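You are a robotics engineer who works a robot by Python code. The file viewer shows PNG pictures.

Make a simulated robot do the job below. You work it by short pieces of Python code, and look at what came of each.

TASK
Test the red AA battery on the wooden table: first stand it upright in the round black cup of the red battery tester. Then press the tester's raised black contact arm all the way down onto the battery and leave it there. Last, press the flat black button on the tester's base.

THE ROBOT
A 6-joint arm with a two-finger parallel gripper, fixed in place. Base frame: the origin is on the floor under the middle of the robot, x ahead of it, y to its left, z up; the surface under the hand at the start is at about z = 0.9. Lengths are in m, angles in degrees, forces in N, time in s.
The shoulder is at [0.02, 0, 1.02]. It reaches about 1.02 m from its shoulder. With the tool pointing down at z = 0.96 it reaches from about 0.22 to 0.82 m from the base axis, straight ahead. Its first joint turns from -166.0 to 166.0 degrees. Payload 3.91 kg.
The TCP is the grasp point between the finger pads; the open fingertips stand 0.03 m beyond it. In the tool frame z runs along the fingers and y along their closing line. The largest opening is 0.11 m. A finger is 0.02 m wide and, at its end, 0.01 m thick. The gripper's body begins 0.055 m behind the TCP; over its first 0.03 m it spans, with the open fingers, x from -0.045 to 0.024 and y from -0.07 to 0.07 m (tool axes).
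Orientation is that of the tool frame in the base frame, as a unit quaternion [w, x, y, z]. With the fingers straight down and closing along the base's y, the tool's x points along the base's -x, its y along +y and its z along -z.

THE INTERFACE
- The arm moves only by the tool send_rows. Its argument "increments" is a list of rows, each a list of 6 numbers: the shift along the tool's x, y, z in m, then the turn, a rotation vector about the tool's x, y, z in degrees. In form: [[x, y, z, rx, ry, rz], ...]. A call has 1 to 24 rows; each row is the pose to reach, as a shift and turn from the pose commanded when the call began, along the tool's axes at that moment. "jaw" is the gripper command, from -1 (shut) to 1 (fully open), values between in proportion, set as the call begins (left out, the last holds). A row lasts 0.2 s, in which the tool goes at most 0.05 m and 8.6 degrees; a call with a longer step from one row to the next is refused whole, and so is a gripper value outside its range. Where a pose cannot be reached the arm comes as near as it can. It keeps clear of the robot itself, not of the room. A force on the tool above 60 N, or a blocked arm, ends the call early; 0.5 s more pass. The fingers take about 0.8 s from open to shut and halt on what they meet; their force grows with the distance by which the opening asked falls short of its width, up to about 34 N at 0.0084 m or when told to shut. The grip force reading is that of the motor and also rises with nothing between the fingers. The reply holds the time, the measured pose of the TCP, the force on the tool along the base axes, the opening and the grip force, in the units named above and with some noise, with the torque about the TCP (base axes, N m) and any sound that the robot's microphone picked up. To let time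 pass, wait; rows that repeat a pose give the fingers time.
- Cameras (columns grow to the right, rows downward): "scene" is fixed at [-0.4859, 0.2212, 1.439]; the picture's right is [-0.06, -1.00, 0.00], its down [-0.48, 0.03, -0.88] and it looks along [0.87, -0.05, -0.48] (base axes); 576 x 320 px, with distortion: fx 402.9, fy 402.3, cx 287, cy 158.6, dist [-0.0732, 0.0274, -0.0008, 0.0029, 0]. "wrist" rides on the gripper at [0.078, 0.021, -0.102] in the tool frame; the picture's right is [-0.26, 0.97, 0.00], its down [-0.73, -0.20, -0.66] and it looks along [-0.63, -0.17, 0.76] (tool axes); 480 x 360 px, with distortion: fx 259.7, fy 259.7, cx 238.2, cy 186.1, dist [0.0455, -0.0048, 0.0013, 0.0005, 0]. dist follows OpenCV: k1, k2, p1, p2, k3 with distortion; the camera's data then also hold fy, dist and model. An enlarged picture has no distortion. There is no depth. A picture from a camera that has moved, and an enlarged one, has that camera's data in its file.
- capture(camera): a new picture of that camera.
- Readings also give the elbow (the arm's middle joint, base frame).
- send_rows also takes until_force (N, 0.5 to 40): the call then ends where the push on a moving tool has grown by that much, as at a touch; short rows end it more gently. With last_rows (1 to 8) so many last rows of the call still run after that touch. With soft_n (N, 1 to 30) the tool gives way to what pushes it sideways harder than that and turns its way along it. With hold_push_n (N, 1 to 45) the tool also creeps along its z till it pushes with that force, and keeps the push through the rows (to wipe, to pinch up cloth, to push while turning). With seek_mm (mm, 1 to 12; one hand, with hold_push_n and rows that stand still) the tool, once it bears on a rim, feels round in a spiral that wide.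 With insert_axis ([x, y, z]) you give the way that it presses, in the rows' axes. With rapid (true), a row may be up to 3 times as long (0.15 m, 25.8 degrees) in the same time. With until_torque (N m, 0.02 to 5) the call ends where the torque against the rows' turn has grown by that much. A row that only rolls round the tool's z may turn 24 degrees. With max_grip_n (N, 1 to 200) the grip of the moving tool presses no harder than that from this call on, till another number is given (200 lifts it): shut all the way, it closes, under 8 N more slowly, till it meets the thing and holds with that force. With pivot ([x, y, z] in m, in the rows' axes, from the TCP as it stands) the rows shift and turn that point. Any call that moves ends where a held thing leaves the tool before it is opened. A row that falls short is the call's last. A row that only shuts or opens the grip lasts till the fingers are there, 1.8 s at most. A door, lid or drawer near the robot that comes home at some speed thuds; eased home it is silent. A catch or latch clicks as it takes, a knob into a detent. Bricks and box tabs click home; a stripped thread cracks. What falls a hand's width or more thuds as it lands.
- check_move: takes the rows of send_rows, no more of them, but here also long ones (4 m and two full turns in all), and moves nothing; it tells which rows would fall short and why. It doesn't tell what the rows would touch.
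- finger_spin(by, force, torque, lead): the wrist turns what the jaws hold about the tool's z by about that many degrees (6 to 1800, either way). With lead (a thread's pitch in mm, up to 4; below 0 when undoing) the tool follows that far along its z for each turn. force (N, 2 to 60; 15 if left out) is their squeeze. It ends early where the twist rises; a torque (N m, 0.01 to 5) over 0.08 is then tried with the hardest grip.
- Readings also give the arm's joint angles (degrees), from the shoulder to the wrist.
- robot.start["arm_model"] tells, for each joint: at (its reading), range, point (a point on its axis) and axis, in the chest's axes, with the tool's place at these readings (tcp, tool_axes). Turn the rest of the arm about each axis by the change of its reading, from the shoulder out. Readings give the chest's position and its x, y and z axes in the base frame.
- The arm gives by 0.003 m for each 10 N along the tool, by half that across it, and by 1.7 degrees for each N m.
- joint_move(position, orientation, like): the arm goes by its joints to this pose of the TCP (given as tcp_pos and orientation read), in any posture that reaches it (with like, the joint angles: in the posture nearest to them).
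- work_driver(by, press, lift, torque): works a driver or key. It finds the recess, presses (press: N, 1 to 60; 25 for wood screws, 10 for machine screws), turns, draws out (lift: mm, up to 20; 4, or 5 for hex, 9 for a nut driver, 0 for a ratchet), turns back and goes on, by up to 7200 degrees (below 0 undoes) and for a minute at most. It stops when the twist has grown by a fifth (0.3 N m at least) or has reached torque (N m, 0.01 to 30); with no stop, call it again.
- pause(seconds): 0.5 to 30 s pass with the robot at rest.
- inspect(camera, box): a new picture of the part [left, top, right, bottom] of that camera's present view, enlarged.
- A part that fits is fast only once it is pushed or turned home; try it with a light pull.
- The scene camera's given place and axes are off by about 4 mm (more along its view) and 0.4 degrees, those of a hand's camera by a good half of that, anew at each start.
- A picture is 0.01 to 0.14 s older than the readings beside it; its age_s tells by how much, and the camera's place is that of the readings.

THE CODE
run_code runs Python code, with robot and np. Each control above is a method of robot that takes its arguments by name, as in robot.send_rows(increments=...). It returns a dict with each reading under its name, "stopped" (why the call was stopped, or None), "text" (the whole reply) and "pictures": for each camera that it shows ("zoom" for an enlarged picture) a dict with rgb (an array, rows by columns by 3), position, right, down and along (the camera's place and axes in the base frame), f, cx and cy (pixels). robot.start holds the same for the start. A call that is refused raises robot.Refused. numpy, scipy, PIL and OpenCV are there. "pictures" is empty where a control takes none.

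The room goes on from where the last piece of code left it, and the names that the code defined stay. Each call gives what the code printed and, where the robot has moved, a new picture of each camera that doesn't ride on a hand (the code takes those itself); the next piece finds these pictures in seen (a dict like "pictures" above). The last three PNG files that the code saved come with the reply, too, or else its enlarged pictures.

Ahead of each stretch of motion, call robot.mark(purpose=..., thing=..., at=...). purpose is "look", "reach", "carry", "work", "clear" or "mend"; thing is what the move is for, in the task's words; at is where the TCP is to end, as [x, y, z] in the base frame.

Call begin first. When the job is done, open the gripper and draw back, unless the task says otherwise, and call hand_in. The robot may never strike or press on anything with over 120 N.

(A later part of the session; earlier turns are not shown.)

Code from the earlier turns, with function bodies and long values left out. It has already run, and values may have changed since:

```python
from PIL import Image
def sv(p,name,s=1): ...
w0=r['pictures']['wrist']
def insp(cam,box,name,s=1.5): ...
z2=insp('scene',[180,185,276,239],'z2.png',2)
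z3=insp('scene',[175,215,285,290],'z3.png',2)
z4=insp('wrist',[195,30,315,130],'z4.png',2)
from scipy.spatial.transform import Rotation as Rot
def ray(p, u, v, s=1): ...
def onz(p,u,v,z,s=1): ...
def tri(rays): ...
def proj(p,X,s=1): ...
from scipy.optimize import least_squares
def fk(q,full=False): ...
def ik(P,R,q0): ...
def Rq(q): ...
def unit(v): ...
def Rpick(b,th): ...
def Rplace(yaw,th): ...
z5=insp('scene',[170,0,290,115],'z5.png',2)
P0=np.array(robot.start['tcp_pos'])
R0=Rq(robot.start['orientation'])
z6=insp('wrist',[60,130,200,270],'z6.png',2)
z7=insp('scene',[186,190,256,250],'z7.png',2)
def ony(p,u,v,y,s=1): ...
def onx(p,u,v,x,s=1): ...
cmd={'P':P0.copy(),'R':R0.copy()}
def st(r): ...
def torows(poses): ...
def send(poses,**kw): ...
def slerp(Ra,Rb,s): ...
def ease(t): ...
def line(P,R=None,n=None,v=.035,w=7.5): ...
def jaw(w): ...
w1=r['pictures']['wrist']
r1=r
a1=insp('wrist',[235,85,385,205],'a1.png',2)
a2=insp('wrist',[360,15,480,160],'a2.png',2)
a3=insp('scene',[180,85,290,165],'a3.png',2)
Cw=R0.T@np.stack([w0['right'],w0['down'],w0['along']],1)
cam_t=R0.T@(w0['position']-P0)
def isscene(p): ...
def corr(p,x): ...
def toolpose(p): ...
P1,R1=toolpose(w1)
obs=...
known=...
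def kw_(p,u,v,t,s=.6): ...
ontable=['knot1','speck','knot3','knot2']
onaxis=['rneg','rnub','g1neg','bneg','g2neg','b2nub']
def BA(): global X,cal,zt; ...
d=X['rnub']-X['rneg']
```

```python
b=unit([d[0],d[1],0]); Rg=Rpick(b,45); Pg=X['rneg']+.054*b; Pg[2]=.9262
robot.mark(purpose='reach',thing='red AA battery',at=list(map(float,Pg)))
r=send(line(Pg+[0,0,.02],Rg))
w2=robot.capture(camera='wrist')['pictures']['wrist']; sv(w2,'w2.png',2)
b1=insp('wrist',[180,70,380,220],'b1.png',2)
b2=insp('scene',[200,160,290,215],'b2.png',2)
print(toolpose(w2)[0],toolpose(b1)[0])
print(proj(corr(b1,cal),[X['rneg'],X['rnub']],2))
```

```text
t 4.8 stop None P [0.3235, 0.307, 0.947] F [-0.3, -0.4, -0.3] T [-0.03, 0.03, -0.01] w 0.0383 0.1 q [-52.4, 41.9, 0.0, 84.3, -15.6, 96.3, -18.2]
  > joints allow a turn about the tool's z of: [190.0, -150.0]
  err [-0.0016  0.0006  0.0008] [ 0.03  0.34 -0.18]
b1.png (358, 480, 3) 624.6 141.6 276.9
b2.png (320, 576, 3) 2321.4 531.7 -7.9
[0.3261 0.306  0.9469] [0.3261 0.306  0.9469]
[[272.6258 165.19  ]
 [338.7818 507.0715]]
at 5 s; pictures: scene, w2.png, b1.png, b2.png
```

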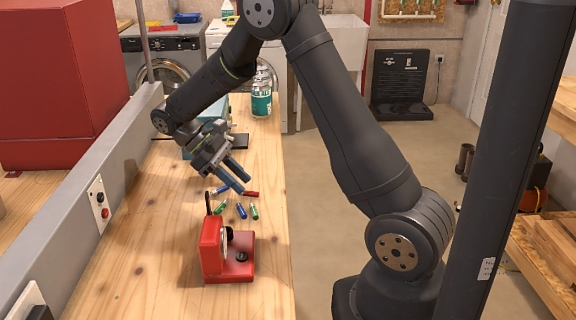

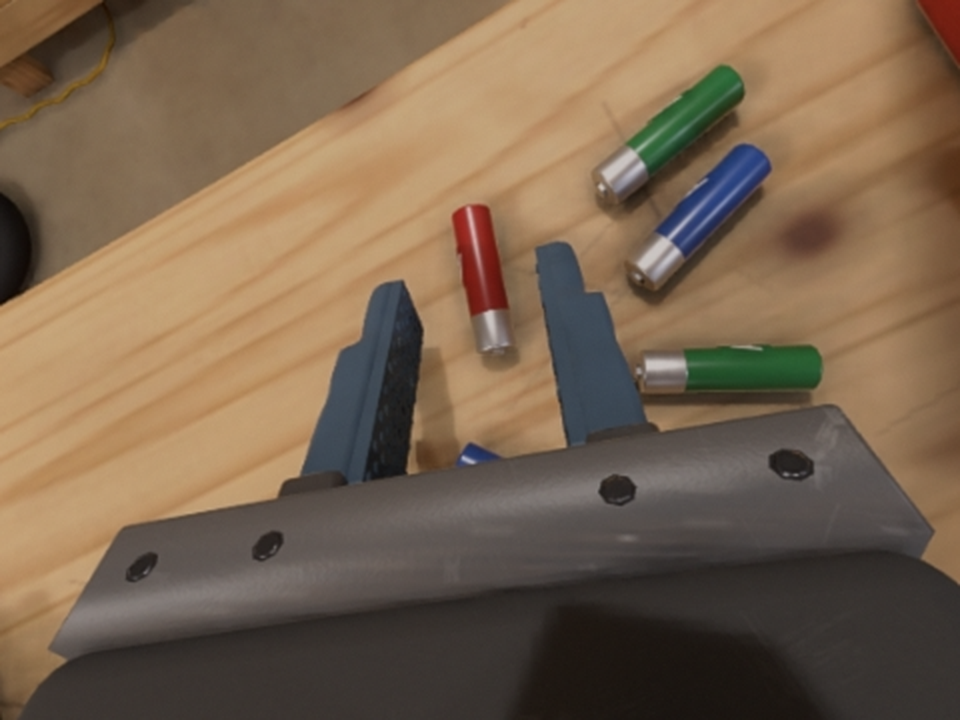

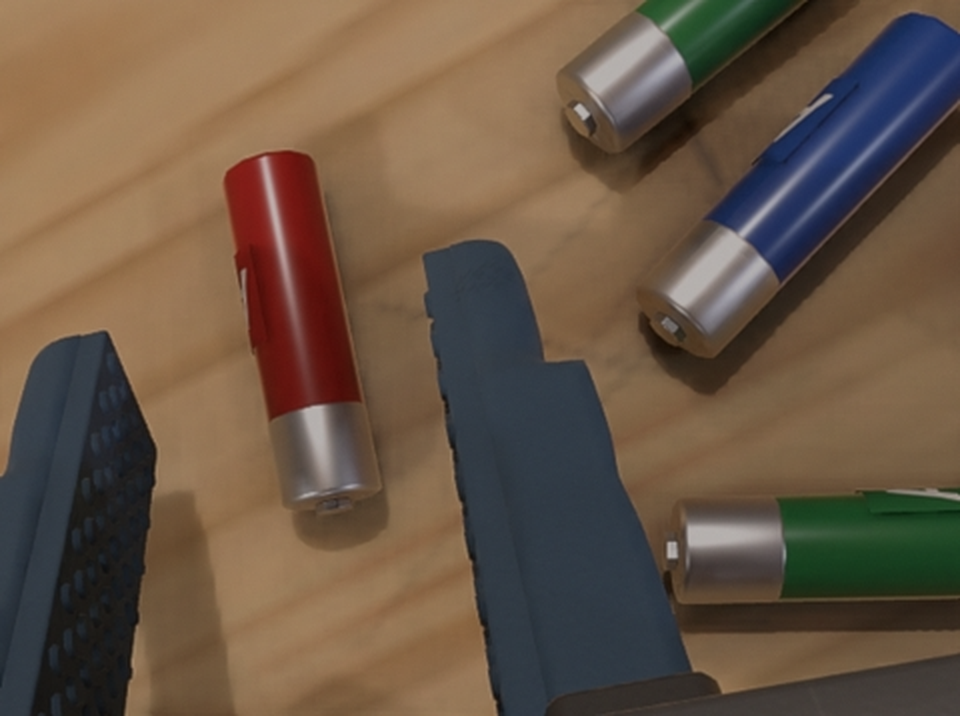

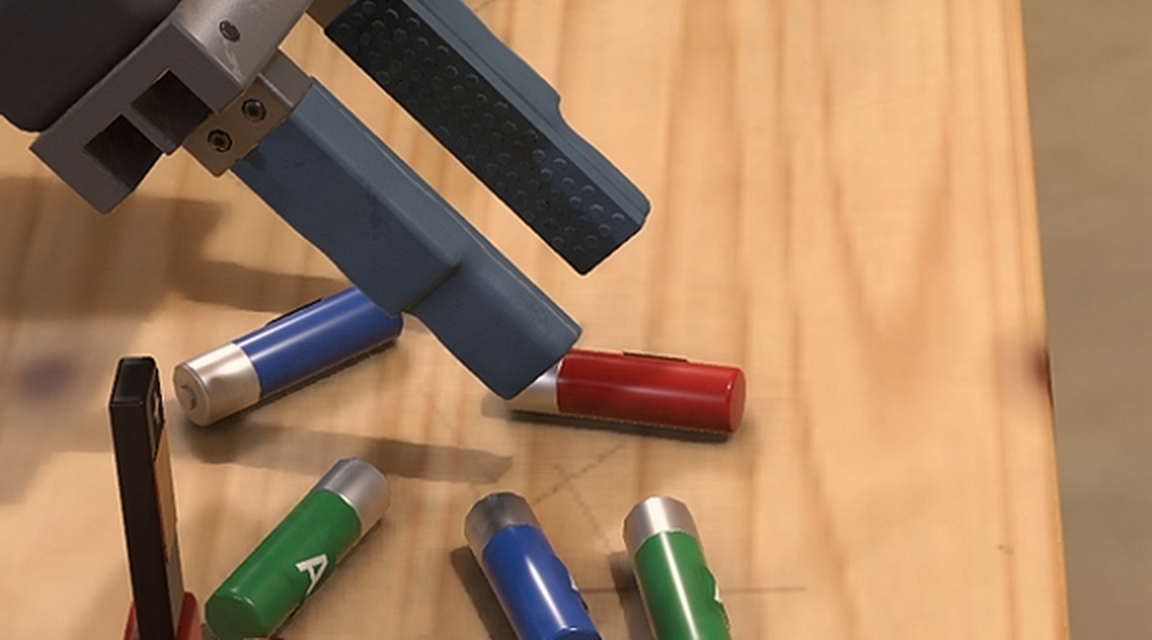

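```python
obs['rneg'].append((b1,270,177,.6));obs['rnub'].append((b1,335,508,.6));obs['knot1'].append((w2,811,231,2))
obs['g1nub']=[(z4,299,352,1),(a1,407,282,.6),(b1,578,120,.6)];obs['bnub']=[(z4,452,327,1),(a1,476,450,.6),(b1,667,330,.6)];onaxis+=['g1nub','bnub']
BA()
Pg[2]=zt+.029
r=send(line(Pg,Rg,n=4),until_force=4)
if r['stopped'] is None:
    r=send([(cmd['P'],cmd['R'])],jaw=-1)
c1=insp('wrist',[180,70,380,220],'c1.png',2)
c2=insp('scene',[200,160,290,215],'c2.png',2)
```

```text
cal [-0.004  -0.0029  0.0017] [-0.1679 -0.4434 -0.2496] [ 0.0001 -0.0025 -0.002 ] [-0.2084 -0.1855  0.0805] table 0.8969370793467873 0.000923869459794484 rms 0.6061475289369936
knot1 [0.2205 0.3119 0.8969] [0.0012 0.001  0.0009] [[0.4, -0.3], [-0.9, 0.2], [-0.0, 0.1], [0.4, 0.3], [0.5, 0.7]]
speck [0.1941 0.2367 0.897 ] [0.0007 0.0007 0.0009] [[0.3, 0.2], [0.1, 0.5], [0.2, 0.2]]
knot3 [0.158  0.2198 0.8969] [0.0022 0.0016 0.0009] [[0.5, -0.3], [0.4, 0.4]]
knot2 [0.337  0.3984 0.8969] [0.0021 0.0016 0.0009] [[0.6, 0.2], [0.6, -0.1]]
rneg [0.3116 0.2545 0.9039] [0.0005 0.0006 0.0009] [[-0.2, -0.1], [0.5, 0.1], [-0.3, 0.4], [0.1, -0.9]]
rnub [0.3243 0.3023 0.904 ] [0.0005 0.0005 0.001 ] [[-0.7, 0.1], [-0.1, 0.6], [0.2, 0.0]]
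g1neg [0.2219 0.2593 0.904 ] [0.0007 0.0007 0.001 ] [[0.3, -0.0], [-0.2, 0.0], [0.3, 0.8]]
bneg [0.2268 0.2844 0.9039] [0.0007 0.0007 0.001 ] [[0.0, -0.4], [-0.4, -0.3], [0.1, 0.8]]
g2neg [0.2418 0.3487 0.904 ] [0.0007 0.0006 0.001 ] [[0.2, 0.2], [-0.2, -0.0], [-0.0, 0.8]]
b2nub [0.3187 0.3669 0.9039] [0.0009 0.0007 0.001 ] [[0.3, -0.3], [0.3, -0.3]]
cup [0.1439 0.3122 0.9342] [0.0014 0.0009 0.0014] [[-1.0, 0.1], [-0.6, -0.8]]
screw [0.4898 0.4087 0.901 ] [0.0039 0.0012 0.0031] [[0.1, 0.0], [0.4, -0.1]]
g1nub [0.271  0.2692 0.9039] [0.0005 0.0006 0.001 ] [[0.4, -0.3], [-0.3, 0.1], [0.1, -0.3]]
bnub [0.2738 0.3007 0.904 ] [0.0005 0.0005 0.001 ] [[0.0, -0.7], [-0.3, 0.3], [0.1, -0.3]]
[[-2.4, 2.9], [0.1, -0.8], [1.0, -1.6], [-0.6, -0.1], [0.0, 0.4], [-0.5, -0.4], [-0.1, -0.2], [0.1, -0.1], [-0.7, 0.4], [0.6, -0.2], [0.7, -0.5]]
t 6.5 stop stopped in row 4: the force on the tool changed by as much as was asked; the commanded pose now lies on the row's line, as far along as the tool got P [0.325, 0.3061, 0.9276] F [-0.2, 0.1, 0.1] T [0.01, -0.01, 0.01] w 0.0383 0.0 q [-52.3, 43.5, 0.0, 84.9, -15.6, 94.2, -17.7]
  > joints allow a turn about the tool's z of: [190.0, -150.0]
  > stopped in row 4: the force on the tool changed by as much as was asked; the commanded pose now lies on the row's line, as far along as the tool got
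  err [-0.0001 -0.0003  0.0017] [ 0.08  0.11 -0.1 ]
c1.png (358, 480, 3) 624.6 141.6 276.9
c2.png (320, 576, 3) 2321.4 531.7 -7.9
at 6 s; pictures: scene, c1.png, c2.png
```

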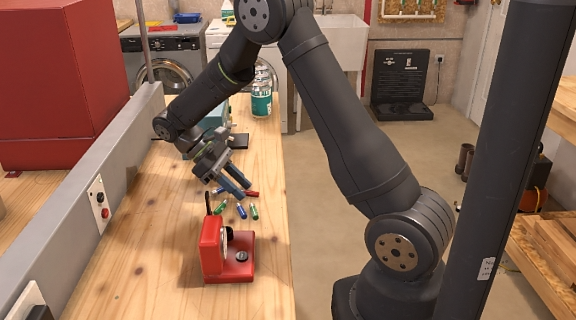

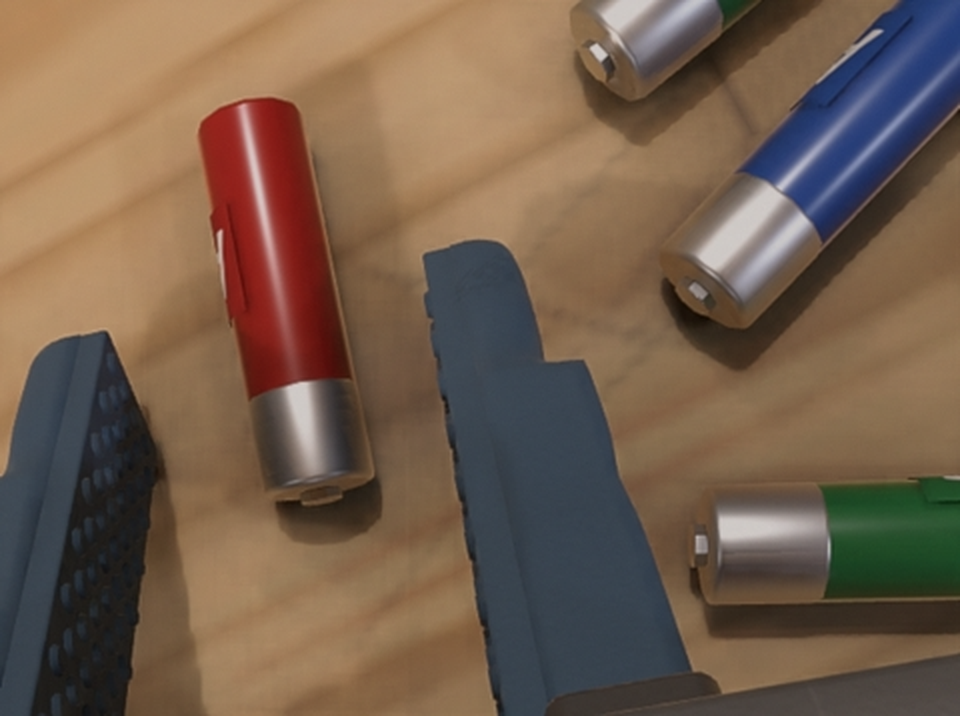

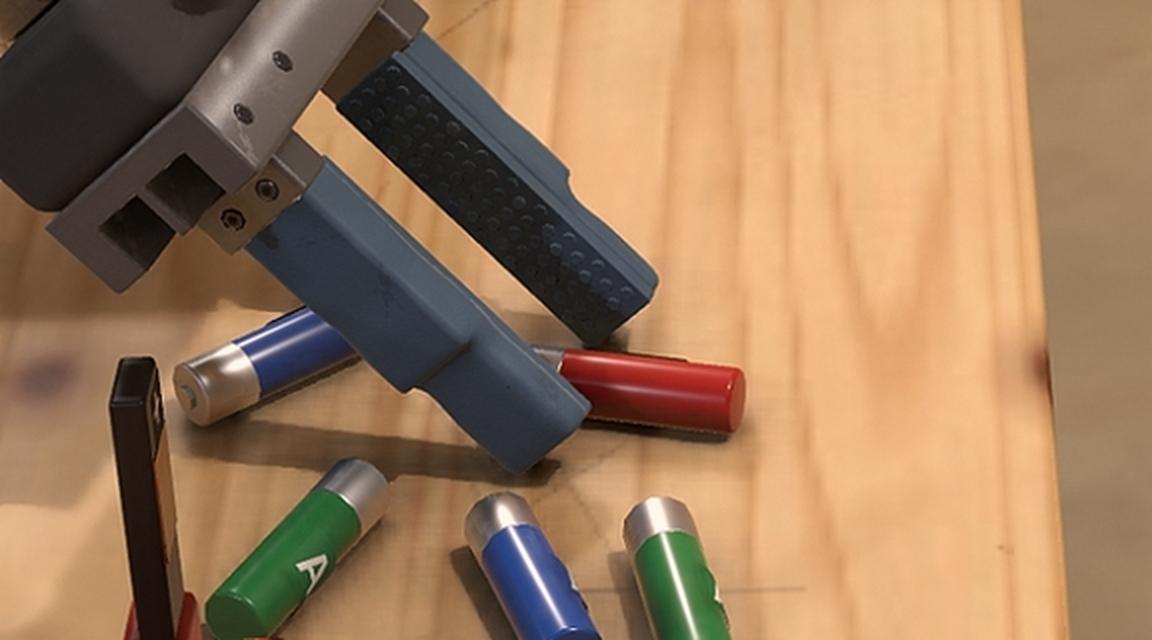

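```python
cmd['P']=np.array([Pg[0],Pg[1],.9274]);cmd['R']=Rg.copy()
r=send([(cmd['P'],cmd['R'])],jaw=-1)
c1=insp('wrist',[180,70,380,220],'c1.png',2)
c2=insp('scene',[200,160,290,215],'c2.png',2)
```

```text
t 7.2 stop None P [0.325, 0.306, 0.9276] F [0.9, -0.9, -0.1] T [-0.01, 0.0, 0.01] w 0.0118 34.3 q [-52.3, 43.5, 0.0, 84.9, -15.6, 94.2, -17.7]
  > mean force: [-0.26, -0.09, 0.17]
  > joints allow a turn about the tool's z of: [190.0, -150.0]
  err [-0.0001 -0.0004  0.0002] [ 0.08  0.11 -0.1 ]
c1.png (358, 480, 3) 624.6 141.6 276.9
c2.png (320, 576, 3) 2321.4 531.7 -7.9
at 7 s; pictures: scene, c1.png, c2.png
```

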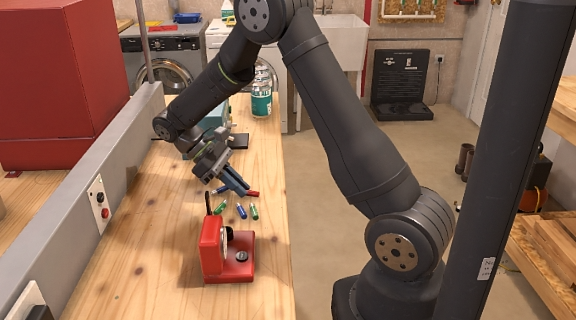

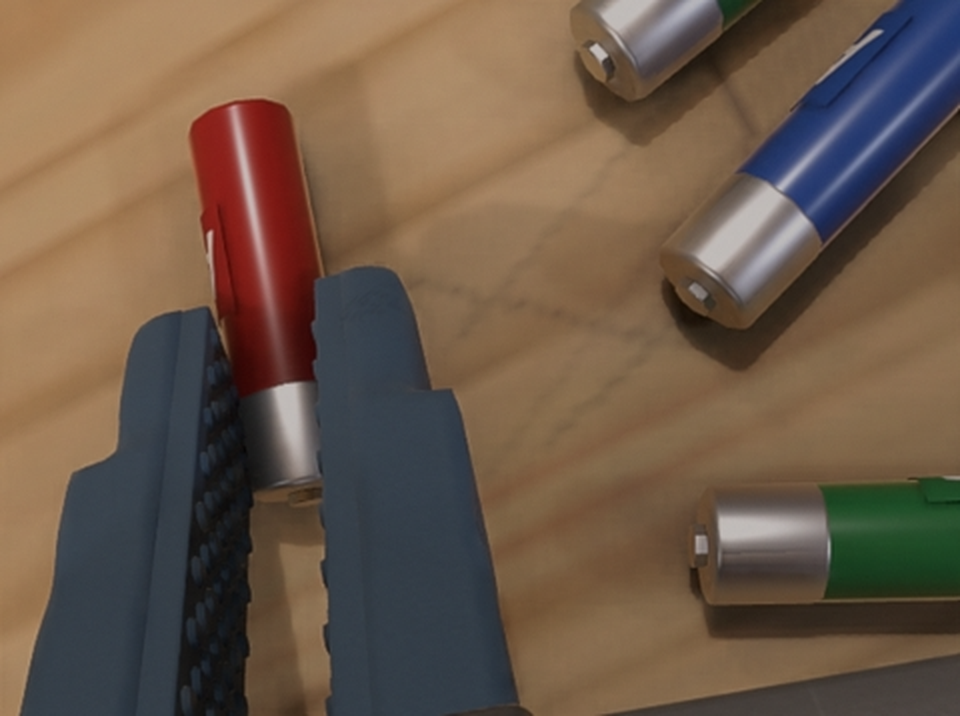

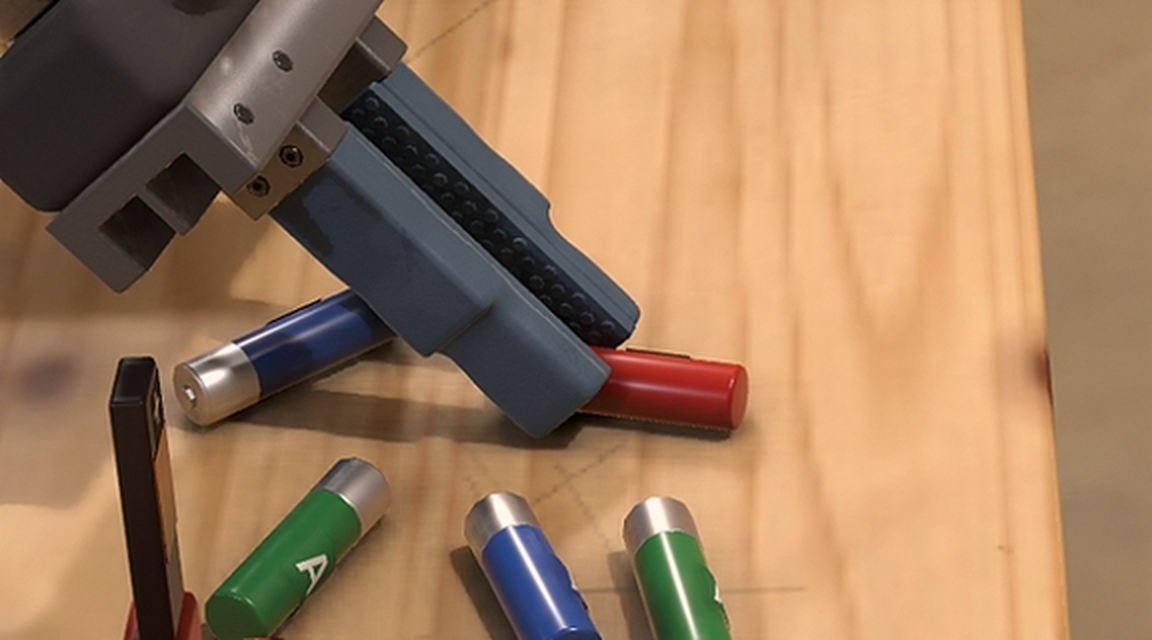

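```python
C=lambda p: corr(p,cal)
print('base front +x top corner',tri([ray(C(z3),780,135,2),ray(C(a2),535,255,2)]))
print('base bottom',onz(C(a2),487,298,.899,2),onz(C(a2),715,672,.899,2),onz(C(z3),365,585,.899,2),onz(C(z3),775,570,.899,2))
xh=onz(C(z3),365,585,.899,2)[0]+.003
h=onx(C(z3),316,250,xh,2);print('housing',h,onx(C(z3),485,245,xh,2))
print(onz(C(z3),378,8,h[2]+.001,2),onz(C(z3),510,6,h[2]+.001,2))
print('arm',onx(C(z7),428,30,.144,2),onx(C(z7),450,260,.144,2),'post',onx(C(z7),486,230,.15,2),onz(C(a2),825,577,.916,2),onz(C(a2),850,622,.916,2))
negT=Rg.T@(-.054*b+np.array([0,0,.905-.9275]));print(negT)
Rp=Rplace(18,45)
cup=X['cup'].copy()
Ph=np.array([cup[0]+.001,cup[1]-.001,.953])-Rp@negT
def bez(pts,t):
    pts=[np.array(p,float) for p in pts]
    while len(pts)>1: pts=[a+(c-a)*t for a,c in zip(pts,pts[1:])]
    return pts[0]
Pa=cmd['P'].copy();n=24;ps=[];q=r['joint angles']
for i in range(1,n+1):
    t=i/n;P=bez([Pa,Pa+[0,0,.13],Ph+[.05,-.04,.05],Ph],ease(t));R=slerp(Rg,Rp,ease(np.clip((i-2)/19,0,1)));ps.append((P,R))
    q,e=ik(P,R,q);print(i,P,'neg',P+R@negT,q.round(0),round(e,4))
print(robot.check_move(increments=torows(ps))['text'])
```

```text
base front +x top corner (array([0.1628, 0.2621, 0.9148]), [0.0004, 0.0004])
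base bottom [0.1652 0.2619 0.899 ] [0.1641 0.3464 0.899 ] [0.0373 0.3475 0.899 ] [0.0373 0.2604 0.899 ]
housing [0.0403 0.3487 0.9891] [0.0403 0.315  0.989 ]
[0.1186 0.3463 0.9901] [0.1179 0.3172 0.9901]
arm [0.144  0.3441 1.024 ] [0.144  0.345  0.9737] post [0.15   0.339  0.9758] [0.15   0.3383 0.916 ] [0.1503 0.3472 0.916 ]
[0.0223 0.     0.0541]
1 [0.3249 0.3063 0.9349] neg [0.311  0.2541 0.9124] [-53.  43.   0.  85. -16.  95. -18.] 0.0
2 [0.3243 0.3061 0.9442] neg [0.3104 0.2539 0.9217] [-53.  42.   0.  85. -16.  96. -18.] 0.0
3 [0.323  0.3055 0.9547] neg [0.3097 0.2541 0.9301] [-52.  40.   0.  85. -15.  95. -19.] 0.0
4 [0.3208 0.3045 0.966 ] neg [0.3082 0.2544 0.9386] [-52.  37.   0.  87. -14.  93. -21.] 0.0
5 [0.3174 0.3031 0.9775] neg [0.3057 0.2547 0.9468] [-52.  34.   0.  88. -13.  91. -23.] 0.0
6 [0.3126 0.3011 0.9889] neg [0.3019 0.255  0.9545] [-51.  31.   0.  90. -12.  89. -26.] 0.0
7 [0.3065 0.2987 0.9996] neg [0.2968 0.2556 0.9613] [-51.  27.   0.  92. -10.  86. -28.] 0.0
8 [0.299  0.2959 1.0094] neg [0.2903 0.2563 0.9671] [-50.  24.   0.  95.  -7.  82. -32.] 0.0
9 [0.2901 0.2928 1.0179] neg [0.2824 0.2575 0.9719] [-49.  20.   0.  98.  -4.  79. -35.] 0.0
10 [0.28   0.2895 1.0251] neg [0.2732 0.259  0.9756] [-49.  16.   0. 101.  -1.  75. -39.] 0.0
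11 [0.269  0.2862 1.0307] neg [0.2629 0.261  0.9783] [-47.  12.   0. 104.   3.  71. -44.] 0.0
12 [0.2572 0.2831 1.0347] neg [0.2516 0.2635 0.9799] [-46.   8.   0. 108.   8.  67. -50.] 0.0
13 [0.245  0.2803 1.0371] neg [0.2398 0.2666 0.9805] [-45.   5.   0. 111.  13.  64. -56.] 0.0
14 [0.2327 0.2781 1.0381] neg [0.2276 0.2702 0.9803] [-43.   2.   0. 114.  18.  60. -62.] 0.0
15 [0.2205 0.2765 1.0376] neg [0.2154 0.2743 0.9794] [-42.  -0.   0. 118.  25.  58. -69.] 0.0
16 [0.2088 0.2756 1.036 ] neg [0.2035 0.2789 0.9778] [-40.  -2.   0. 121.  31.  56. -77.] 0.0
17 [0.1978 0.2756 1.0333] neg [0.1923 0.2838 0.9757] [-39.  -3.   0. 124.  38.  54. -85.] 0.0
18 [0.1878 0.2763 1.0299] neg [0.1819 0.2889 0.9731] [-38.  -4.   0. 127.  44.  53. -92.] 0.0
19 [0.1788 0.2778 1.0259] neg [0.1725 0.2941 0.9701] [-38.  -4.   0. 129.  50.  52. -99.] 0.0
20 [0.171  0.2798 1.0217] neg [0.1643 0.2991 0.9669] [ -37.   -4.    0.  131.   55.   52. -105.] 0.0
21 [0.1644 0.2823 1.0175] neg [0.1575 0.3037 0.9635] [ -37.   -3.    0.  132.   59.   51. -110.] 0.0
22 [0.1591 0.285  1.0135] neg [0.1521 0.3064 0.9595] [ -39.   -3.    0.  133.   60.   50. -110.] 0.0
23 [0.1549 0.2876 1.0099] neg [0.148  0.309  0.9559] [ -40.   -3.    0.  133.   61.   49. -110.] 0.0
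24 [0.1519 0.2898 1.007 ] neg [0.1449 0.3112 0.953 ] [ -41.   -2.    0.  134.   62.   48. -111.] 0.0
would fall short: row 18, 19, 20, 21, 22, 23, 24 (row 18: the arm would meet the robot's body; short by 0.007 m and 3.0 degrees; another posture of the arm reaches the last pose)
at 7 s; pictures: scene
```

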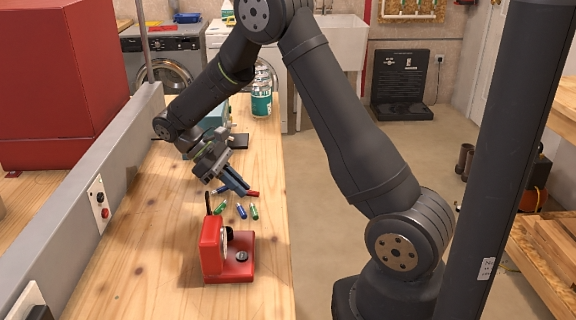

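```python
def carry(yaw,off=(.05,-.04,.05),zb=.953,n=24):
    Rp=Rplace(yaw,45);Ph=np.array([cup[0]+.001,cup[1]-.001,zb])-Rp@negT;ps=[]
    for i in range(1,n+1):
        t=i/n;P=bez([Pa,Pa+[0,0,.13],Ph+np.array(off),Ph],ease(t));R=slerp(Rg,Rp,ease(np.clip((i-2)/(n-4),0,1)));ps.append((P,R))
    return ps
for yaw in (0,10,18,25,30,35,40,45,50,60):
    ps=carry(yaw);print(yaw,ik(*ps[-1],q)[0].round(0),robot.check_move(increments=torows(ps))['text'])
    ps=carry(yaw,zb=.914);print('   low',robot.check_move(increments=torows(ps))['text'])
```

```text
0 [-49. -10.   0. 139.  66.  31. -94.] would fall short: row 16, 17, 18, 19, 20, 21, 22, 23, 24 (row 16: the arm would meet the robot's body; short by 0.015 m and 6.0 degrees; another posture of the arm reaches the last pose)
   low would fall short: row 17, 18, 19, 20, 21, 22, 23, 24 (row 17: the arm would meet the robot's body; short by 0.012 m and 5.0 degrees; another posture of the arm reaches the last pose)
10 [ -44.   -6.    0.  136.   64.   41. -104.] would fall short: row 16, 17, 18, 19, 20, 21, 22, 23, 24 (row 16: the arm would meet the robot's body; short by 0.004 m and 2.0 degrees; no clear posture reaches the last pose from here; it does with the tool turned by [2.0, -10.0, -11.0] degrees about the base axes)
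   low every row is in reach
18 [ -41.   -2.    0.  134.   62.   48. -111.] would fall short: row 18, 19, 20, 21, 22, 23, 24 (row 18: the arm would meet the robot's body; short by 0.009 m and 4.0 degrees; another posture of the arm reaches the last pose)
   low every row is in reach
25 [ -39.    0.    0.  131.   59.   53. -115.] every row is in reach
   low every row is in reach
30 [ -39.    3.    0.  129.   57.   57. -118.] every row is in reach
   low every row is in reach
35 [ -38.    5.    0.  127.   55.   60. -121.] every row is in reach
   low every row is in reach
40 [ -38.    6.    0.  125.   52.   63. -123.] every row is in reach
   low every row is in reach
45 [ -38.    8.    0.  123.   50.   66. -126.] every row is in reach
   low every row is in reach
50 [ -39.   10.    0.  121.   48.   69. -128.] every row is in reach
   low every row is in reach
60 [ -40.   14.    0.  117.   44.   74. -132.] every row is in reach
   low every row is in reach
at 7 s; pictures: scene
```

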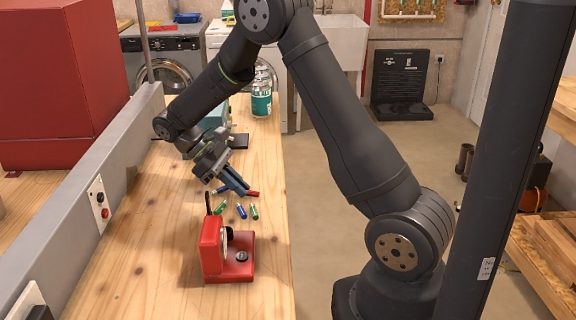

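```python
ps=carry(33);Rp=ps[-1][1]
print(robot.check_move(increments=torows(ps))['text'])
robot.mark(purpose='carry',thing='red AA battery',at=list(map(float,np.array([cup[0],cup[1],.916])-Rp@negT)))
r=send(ps); r3=r
w3=robot.capture(camera='wrist')['pictures']['wrist']; sv(w3,'w3.png',2)
d1=insp('wrist',[150,15,350,175],'d1.png',2)
d2=insp('scene',[186,190,266,250],'d2.png',2)
print(toolpose(w3)[0])
```

```text
every row is in reach
t 12.3 stop None P [0.1556, 0.2931, 1.0082] F [-0.7, 0.1, -0.2] T [-0.03, 0.02, 0.0] w 0.0118 34.6 q [-38.5, 3.4, 0.0, 128.1, 55.4, 58.7, -118.9]
  > joints allow a turn about the tool's z of: [290.0, -50.0]
  err [-0.0016  0.0008  0.0012] [-0.17  0.1  -0.32]
d1.png (358, 480, 3) 591.6 213.7 383.4
d2.png (320, 576, 3) 2111.2 610.5 -165.0
[0.1565 0.2936 1.0082]
at 12 s; pictures: scene, w3.png, d1.png, d2.png
```

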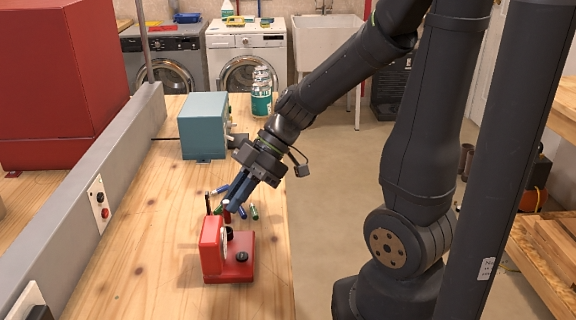

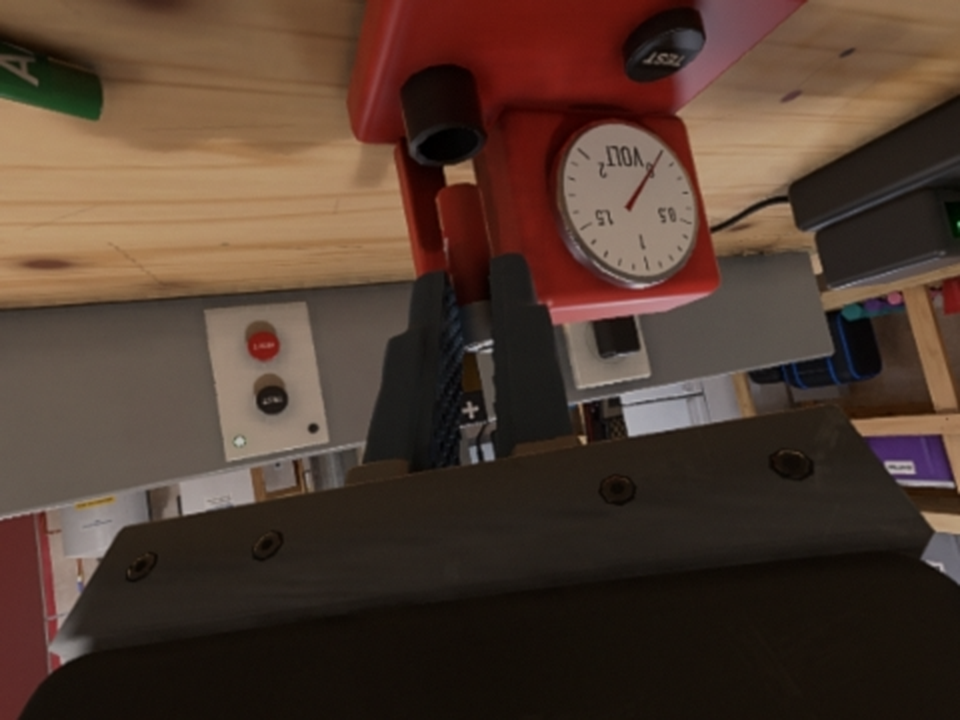

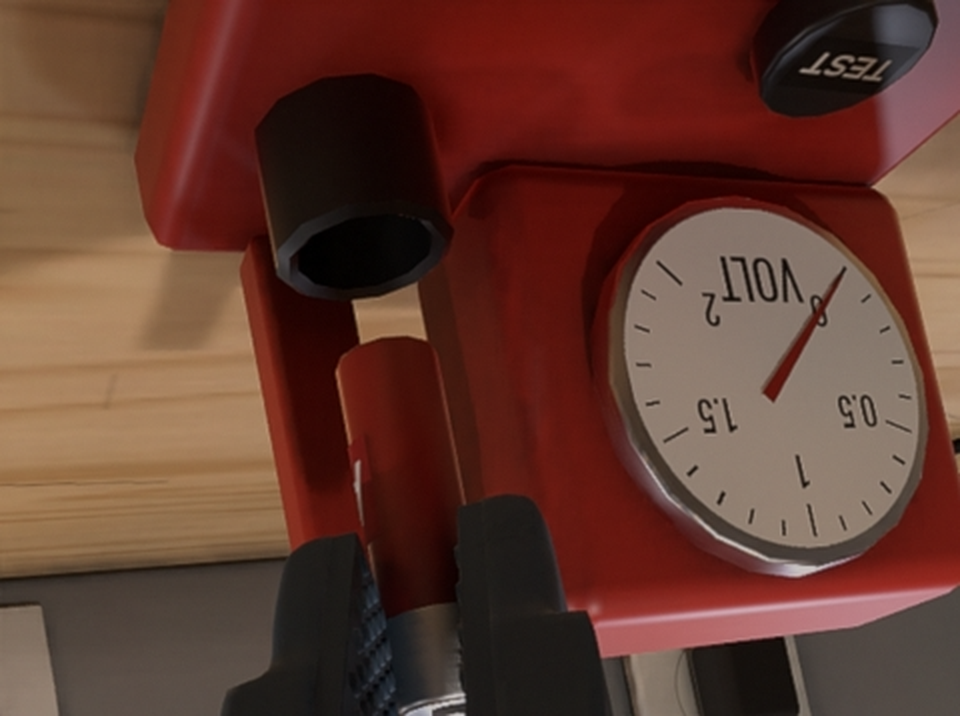

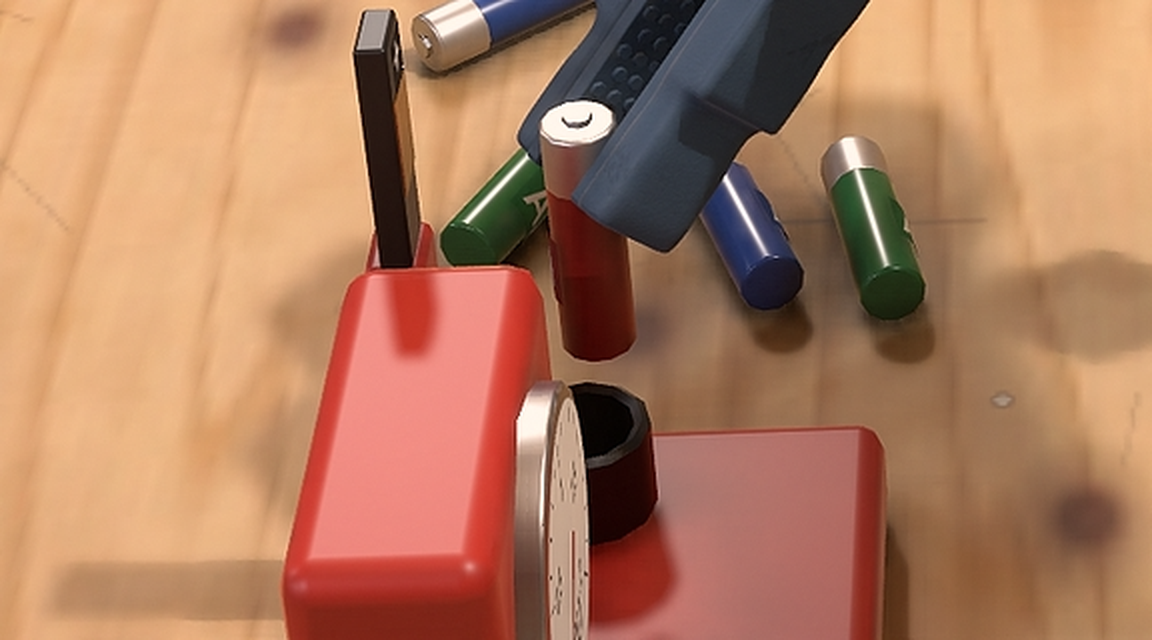

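```python
def fitcirc(views,c0,r0,fixr=False):
    def f(x):
        out=[]
        for p,pts in views:
            for u,v in pts:
                # pixel distance to projected circle, in mm
                a=np.linspace(0,2*np.pi,1440);cc=x[:3]+np.stack([np.cos(a),np.sin(a),0*a],1)*(r0 if fixr else x[3])
                o,d=ray(C(p),u,v,2);dd=np.linalg.norm(np.cross(cc-o,d),axis=1).min()
                s=np.sign(np.linalg.norm((o+d*(x[2]-o[2])/d[2]-x[:3]))-(r0 if fixr else x[3]))
                out.append(s*dd*1000)
        return np.array(out)
    s=least_squares(f,np.r_[c0,r0],x_scale=.001,diff_step=1e-4);return s.x,np.abs(s.fun).max()
cupf,e=fitcirc([(d1,[(274,268),(284,243),(316,217),(366,200),(415,201),(446,218),(451,243),(428,271),(385,293),(337,299),(297,291)]),(d2,[(580,382),(614,386),(641,403),(651,427),(642,451),(618,466),(590,469)])],cup,.012);print('cup',cupf,e)
bot,e=fitcirc([(d1,[(336,372),(343,355),(361,343),(388,336),(417,337),(434,346)]),(d2,[(564,345),(575,356),(595,361),(618,357),(633,345)])],cup+[0,0,.02],.007);print('bot',bot,e)
top=tri([ray(C(d2),577,117,2),ray(C(w3),483,351,2)]);print('top',top)
print('cup tri',tri([ray(C(d1),363,250,2),ray(C(d2),598,425,2)]),tri([ray(C(d1),363,250,2),ray(C(a2),855,398,2)]))
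print('bot tri',tri([ray(C(d1),387,362,2),ray(C(d2),599,335,2)]))
print('button',tri([ray(C(d1),846,66,2),ray(C(z3),679,339,2)]))
print('plus',tri([ray(C(w3),471,409,2),ray(C(d2),397,62,2)]))
print('dial',tri([ray(C(d1),770,397,2),ray(C(z3),546,213,2)]))
print('housing corner',tri([ray(C(d1),595,610,2),ray(C(d2),528,276,2)]))
```

```text
cup [0.1407 0.3161 0.9374 0.0136] 2.4297736809199595
bot [0.1438 0.3103 0.9561 0.0072] 1.407355341132057
top (array([0.1459, 0.3107, 1.0041]), [0.0011, 0.0011])
cup tri (array([0.1425, 0.3125, 0.9379]), [0.0024, 0.0024]) (array([0.1451, 0.3134, 0.939 ]), [0.0015, 0.0015])
bot tri (array([0.1441, 0.3103, 0.9563]), [0.0011, 0.0011])
button (array([0.0805, 0.2832, 0.9272]), [0.0021, 0.0021])
plus (array([0.1416, 0.3406, 1.0197]), [0.0009, 0.0009])
dial (array([0.0826, 0.3094, 0.9624]), [0.0016, 0.0016])
housing corner (array([0.1161, 0.3177, 0.991 ]), [0.0007, 0.0007])
at 12 s; pictures: none, as the robot has not moved
```

```python
def gam(p,name,g=.55,s=2):
    im=Image.fromarray((255*(p['rgb']/255.)**g).astype(np.uint8));im=im.resize((im.width*s,im.height*s),Image.LANCZOS);im.save(name);return im
e1=robot.inspect(camera='wrist',box=[185,25,265,110])['pictures']['zoom'];gam(e1,'e1.png')
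e2=robot.inspect(camera='scene',box=[215,216,245,242])['pictures']['zoom'];gam(e2,'e2.png')
gam(a2,'a2g.png')
print(e1['f'],e2['f'])
```

```text
1119.8 4874.1
at 12 s; pictures: e1.png, e2.png, a2g.png
```

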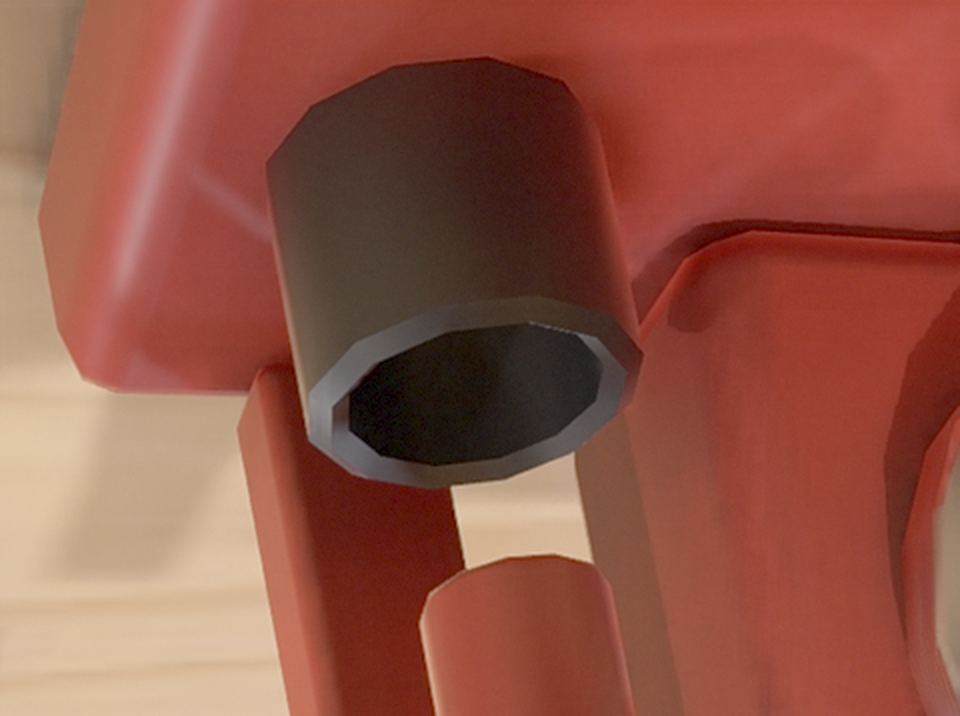

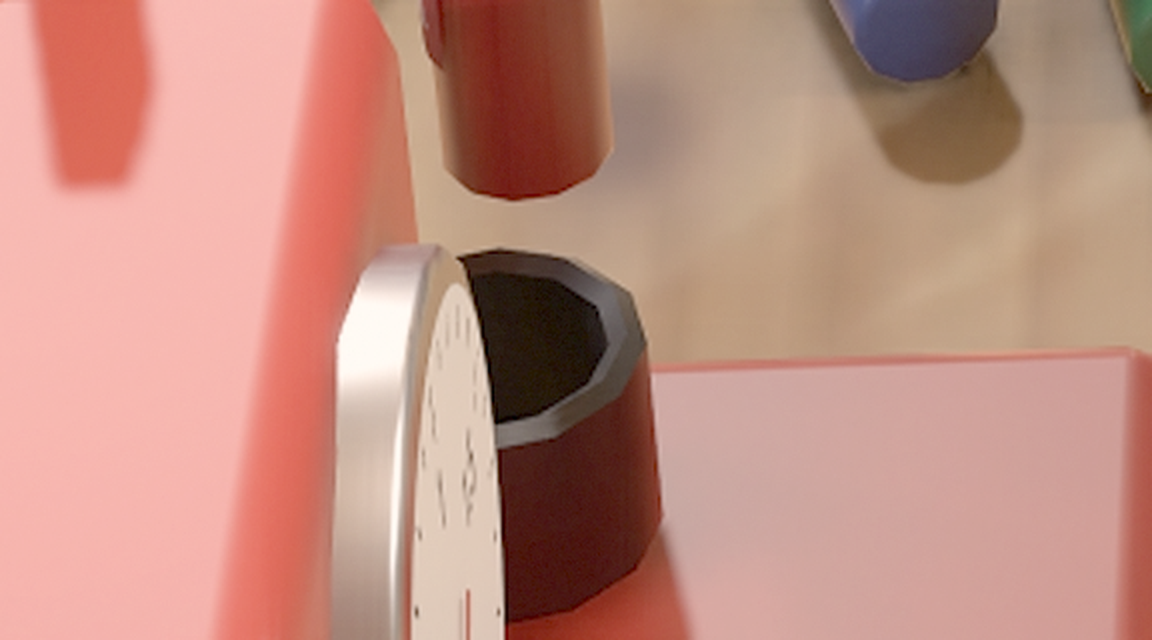

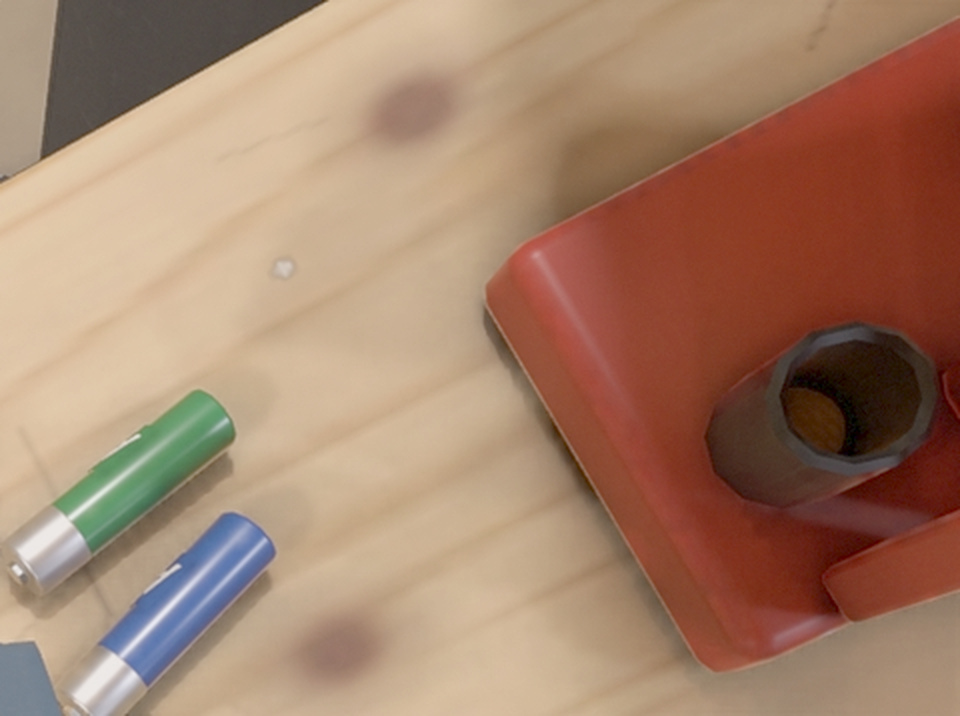

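```python
obs['cup']=[(e2,490,348,.4),(a2,855,398,.8),(e1,475,392,.4)]
obs['bot']=[(e2,527,148,.4),(e1,516,603,.4)]
obs['top']=[(d2,577,115,.4),(w3,483,351,.8)]
obs['button']=[(d1,846,66,.6),(z3,679,339,.5)]
obs['plus']=[(w3,471,409,.6),(d2,397,62,.5)]
obs['hc']=[(d1,595,610,1.2),(d2,528,276,1.2)]
known=known[1:]
BA()
print(X['cup']-X['bot'],X['top']-X['bot'])
print('kin bot',toolpose(w3)[0]+toolpose(w3)[1]@negT)
# free shift of this wrist view
names=['cup','bot','top','button','plus','hc']
def f(x):
    out=[x[:3]/.003]
    for i,n in enumerate(names):
        for p,u,v,s in obs[n]:
            if p is a2: continue
            o,d=ray(C(p),u,v,2)
            if not isscene(p): o=o+x[:3]
            out.append(np.cross(x[3+3*i:6+3*i]-o,d)*1000/s)
    return np.concatenate(out)
s=least_squares(f,np.r_[np.zeros(3),np.concatenate([X[n] for n in names])],x_scale=.001);print(s.x.reshape(-1,3),np.abs(s.fun).max())
for n,p,w in (('cup',e1,338),('cup',e2,312),('bot',e1,196),('bot',e2,170)):
    q=C(p);print(n,w/2/p['f']*((X[n]-q['position'])@q['along']))
```

```text
cal [-0.005  -0.0025  0.0053] [-0.0748 -0.43    0.0467] [-0.0002 -0.0028 -0.0035] [-0.3714 -0.0727  0.1957] table 0.8995317742519886 0.0006739448502729037 rms 0.5313994372132762
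knot1 [0.2206 0.3127 0.8995] [0.0012 0.001  0.0007] [[0.3, -0.1], [-0.8, 0.4], [-0.1, -0.0], [0.3, 0.2], [0.7, 0.8]]
speck [0.1941 0.238  0.8995] [0.0006 0.0005 0.0007] [[0.2, 0.1], [0.3, 0.5], [0.3, 0.0]]
knot3 [0.1582 0.2213 0.8995] [0.0021 0.0015 0.0007] [[0.5, -0.5], [0.5, 0.3]]
knot2 [0.3372 0.3987 0.8995] [0.002  0.0016 0.0007] [[0.3, 0.6], [0.4, 0.3]]
rneg [0.3113 0.2555 0.9064] [0.0004 0.0005 0.0007] [[-0.4, -0.2], [0.4, 0.1], [-0.3, 0.3], [0.2, -0.9]]
rnub [0.324  0.3031 0.9066] [0.0005 0.0005 0.0007] [[-0.8, 0.1], [-0.2, 0.5], [0.3, 0.2]]
g1neg [0.2218 0.2604 0.9065] [0.0007 0.0006 0.0007] [[0.2, -0.0], [-0.1, 0.1], [0.4, 0.6]]
bneg [0.2268 0.2853 0.9065] [0.0007 0.0006 0.0007] [[-0.0, -0.3], [-0.3, -0.2], [0.1, 0.6]]
g2neg [0.2419 0.3493 0.9066] [0.0007 0.0006 0.0007] [[0.1, 0.5], [-0.2, 0.2], [-0.1, 0.7]]
b2nub [0.3187 0.3674 0.9065] [0.0009 0.0007 0.0007] [[0.1, 0.0], [0.1, -0.0]]
cup [0.1428 0.3147 0.9383] [0.0005 0.0005 0.0005] [[0.0, -0.1], [1.4, -0.3], [-0.2, -0.2]]
screw [0.4889 0.4084 0.9045] [0.0039 0.0012 0.0031] [[-0.1, -0.0], [-0.3, 0.1]]
g1nub [0.2709 0.2702 0.9065] [0.0005 0.0005 0.0007] [[0.5, -0.1], [-0.3, 0.1], [0.3, -0.3]]
bnub [0.2738 0.3015 0.9065] [0.0005 0.0005 0.0007] [[0.0, -0.5], [-0.4, 0.2], [0.2, -0.2]]
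bot [0.1445 0.3106 0.9567] [0.0005 0.0006 0.0005] [[-0.0, -0.0], [0.0, -0.0]]
top [0.1465 0.3109 1.0052] [0.0008 0.0006 0.0006] [[0.0, 0.0], [-0.0, 0.0]]
button [0.0813 0.2831 0.9282] [0.0008 0.0007 0.0006] [[0.4, -0.5], [-0.3, -0.2]]
plus [0.142  0.3408 1.0208] [0.0007 0.0007 0.0005] [[0.0, -0.0], [-0.0, -0.0]]
hc [0.1165 0.3178 0.992 ] [0.0013 0.0012 0.001 ] [[-0.2, 0.3], [0.2, 0.3]]
[[0.3, 0.8], [0.5, -0.4], [-0.6, 0.5], [0.3, 0.5], [-0.2, -0.4], [-0.6, -0.1], [-0.5, -0.1], [-0.9, 0.6], [0.7, -0.1], [0.7, -0.5]]
[-0.0018  0.0041 -0.0185] [0.002  0.0004 0.0484]
kin bot [0.1442 0.3125 0.9542]
[[ 0.0002 -0.0012  0.0005]
 [ 0.1423  0.3147  0.9384]
 [ 0.1443  0.3105  0.9568]
 [ 0.1462  0.3109  1.0054]
 [ 0.0809  0.2829  0.9284]
 [ 0.1417  0.3407  1.0211]
 [ 0.116   0.3177  0.9923]] 0.4036868562123456
cup 0.02471668581672827
cup 0.02504390121823904
bot 0.013807376680749278
bot 0.013520049646259955
at 12 s; pictures: none, as the robot has not moved
```

```python
r=send(line(cmd['P']+[-.0018,.0038,-.015],n=3))
f1=robot.inspect(camera='wrist',box=[170,45,300,185])['pictures']['zoom'];gam(f1,'f1.png')
f2=robot.inspect(camera='scene',box=[200,198,255,245])['pictures']['zoom'];gam(f2,'f2.png',.7)
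print(toolpose(f1)[0])
```

```text
t 13.3 stop None P [0.155, 0.2948, 0.9934] F [0.4, -0.3, -0.3] T [0.0, 0.01, -0.04] w 0.0118 34.4 q [-39.2, 5.8, 0.0, 129.0, 57.4, 56.5, -121.7]
  > joints allow a turn about the tool's z of: [290.0, -50.0]
  err [-0.0004 -0.0013  0.0014] [-0.1   0.23 -0.35]
[0.1564 0.296  0.9931]
at 13 s; pictures: scene, f1.png, f2.png
```

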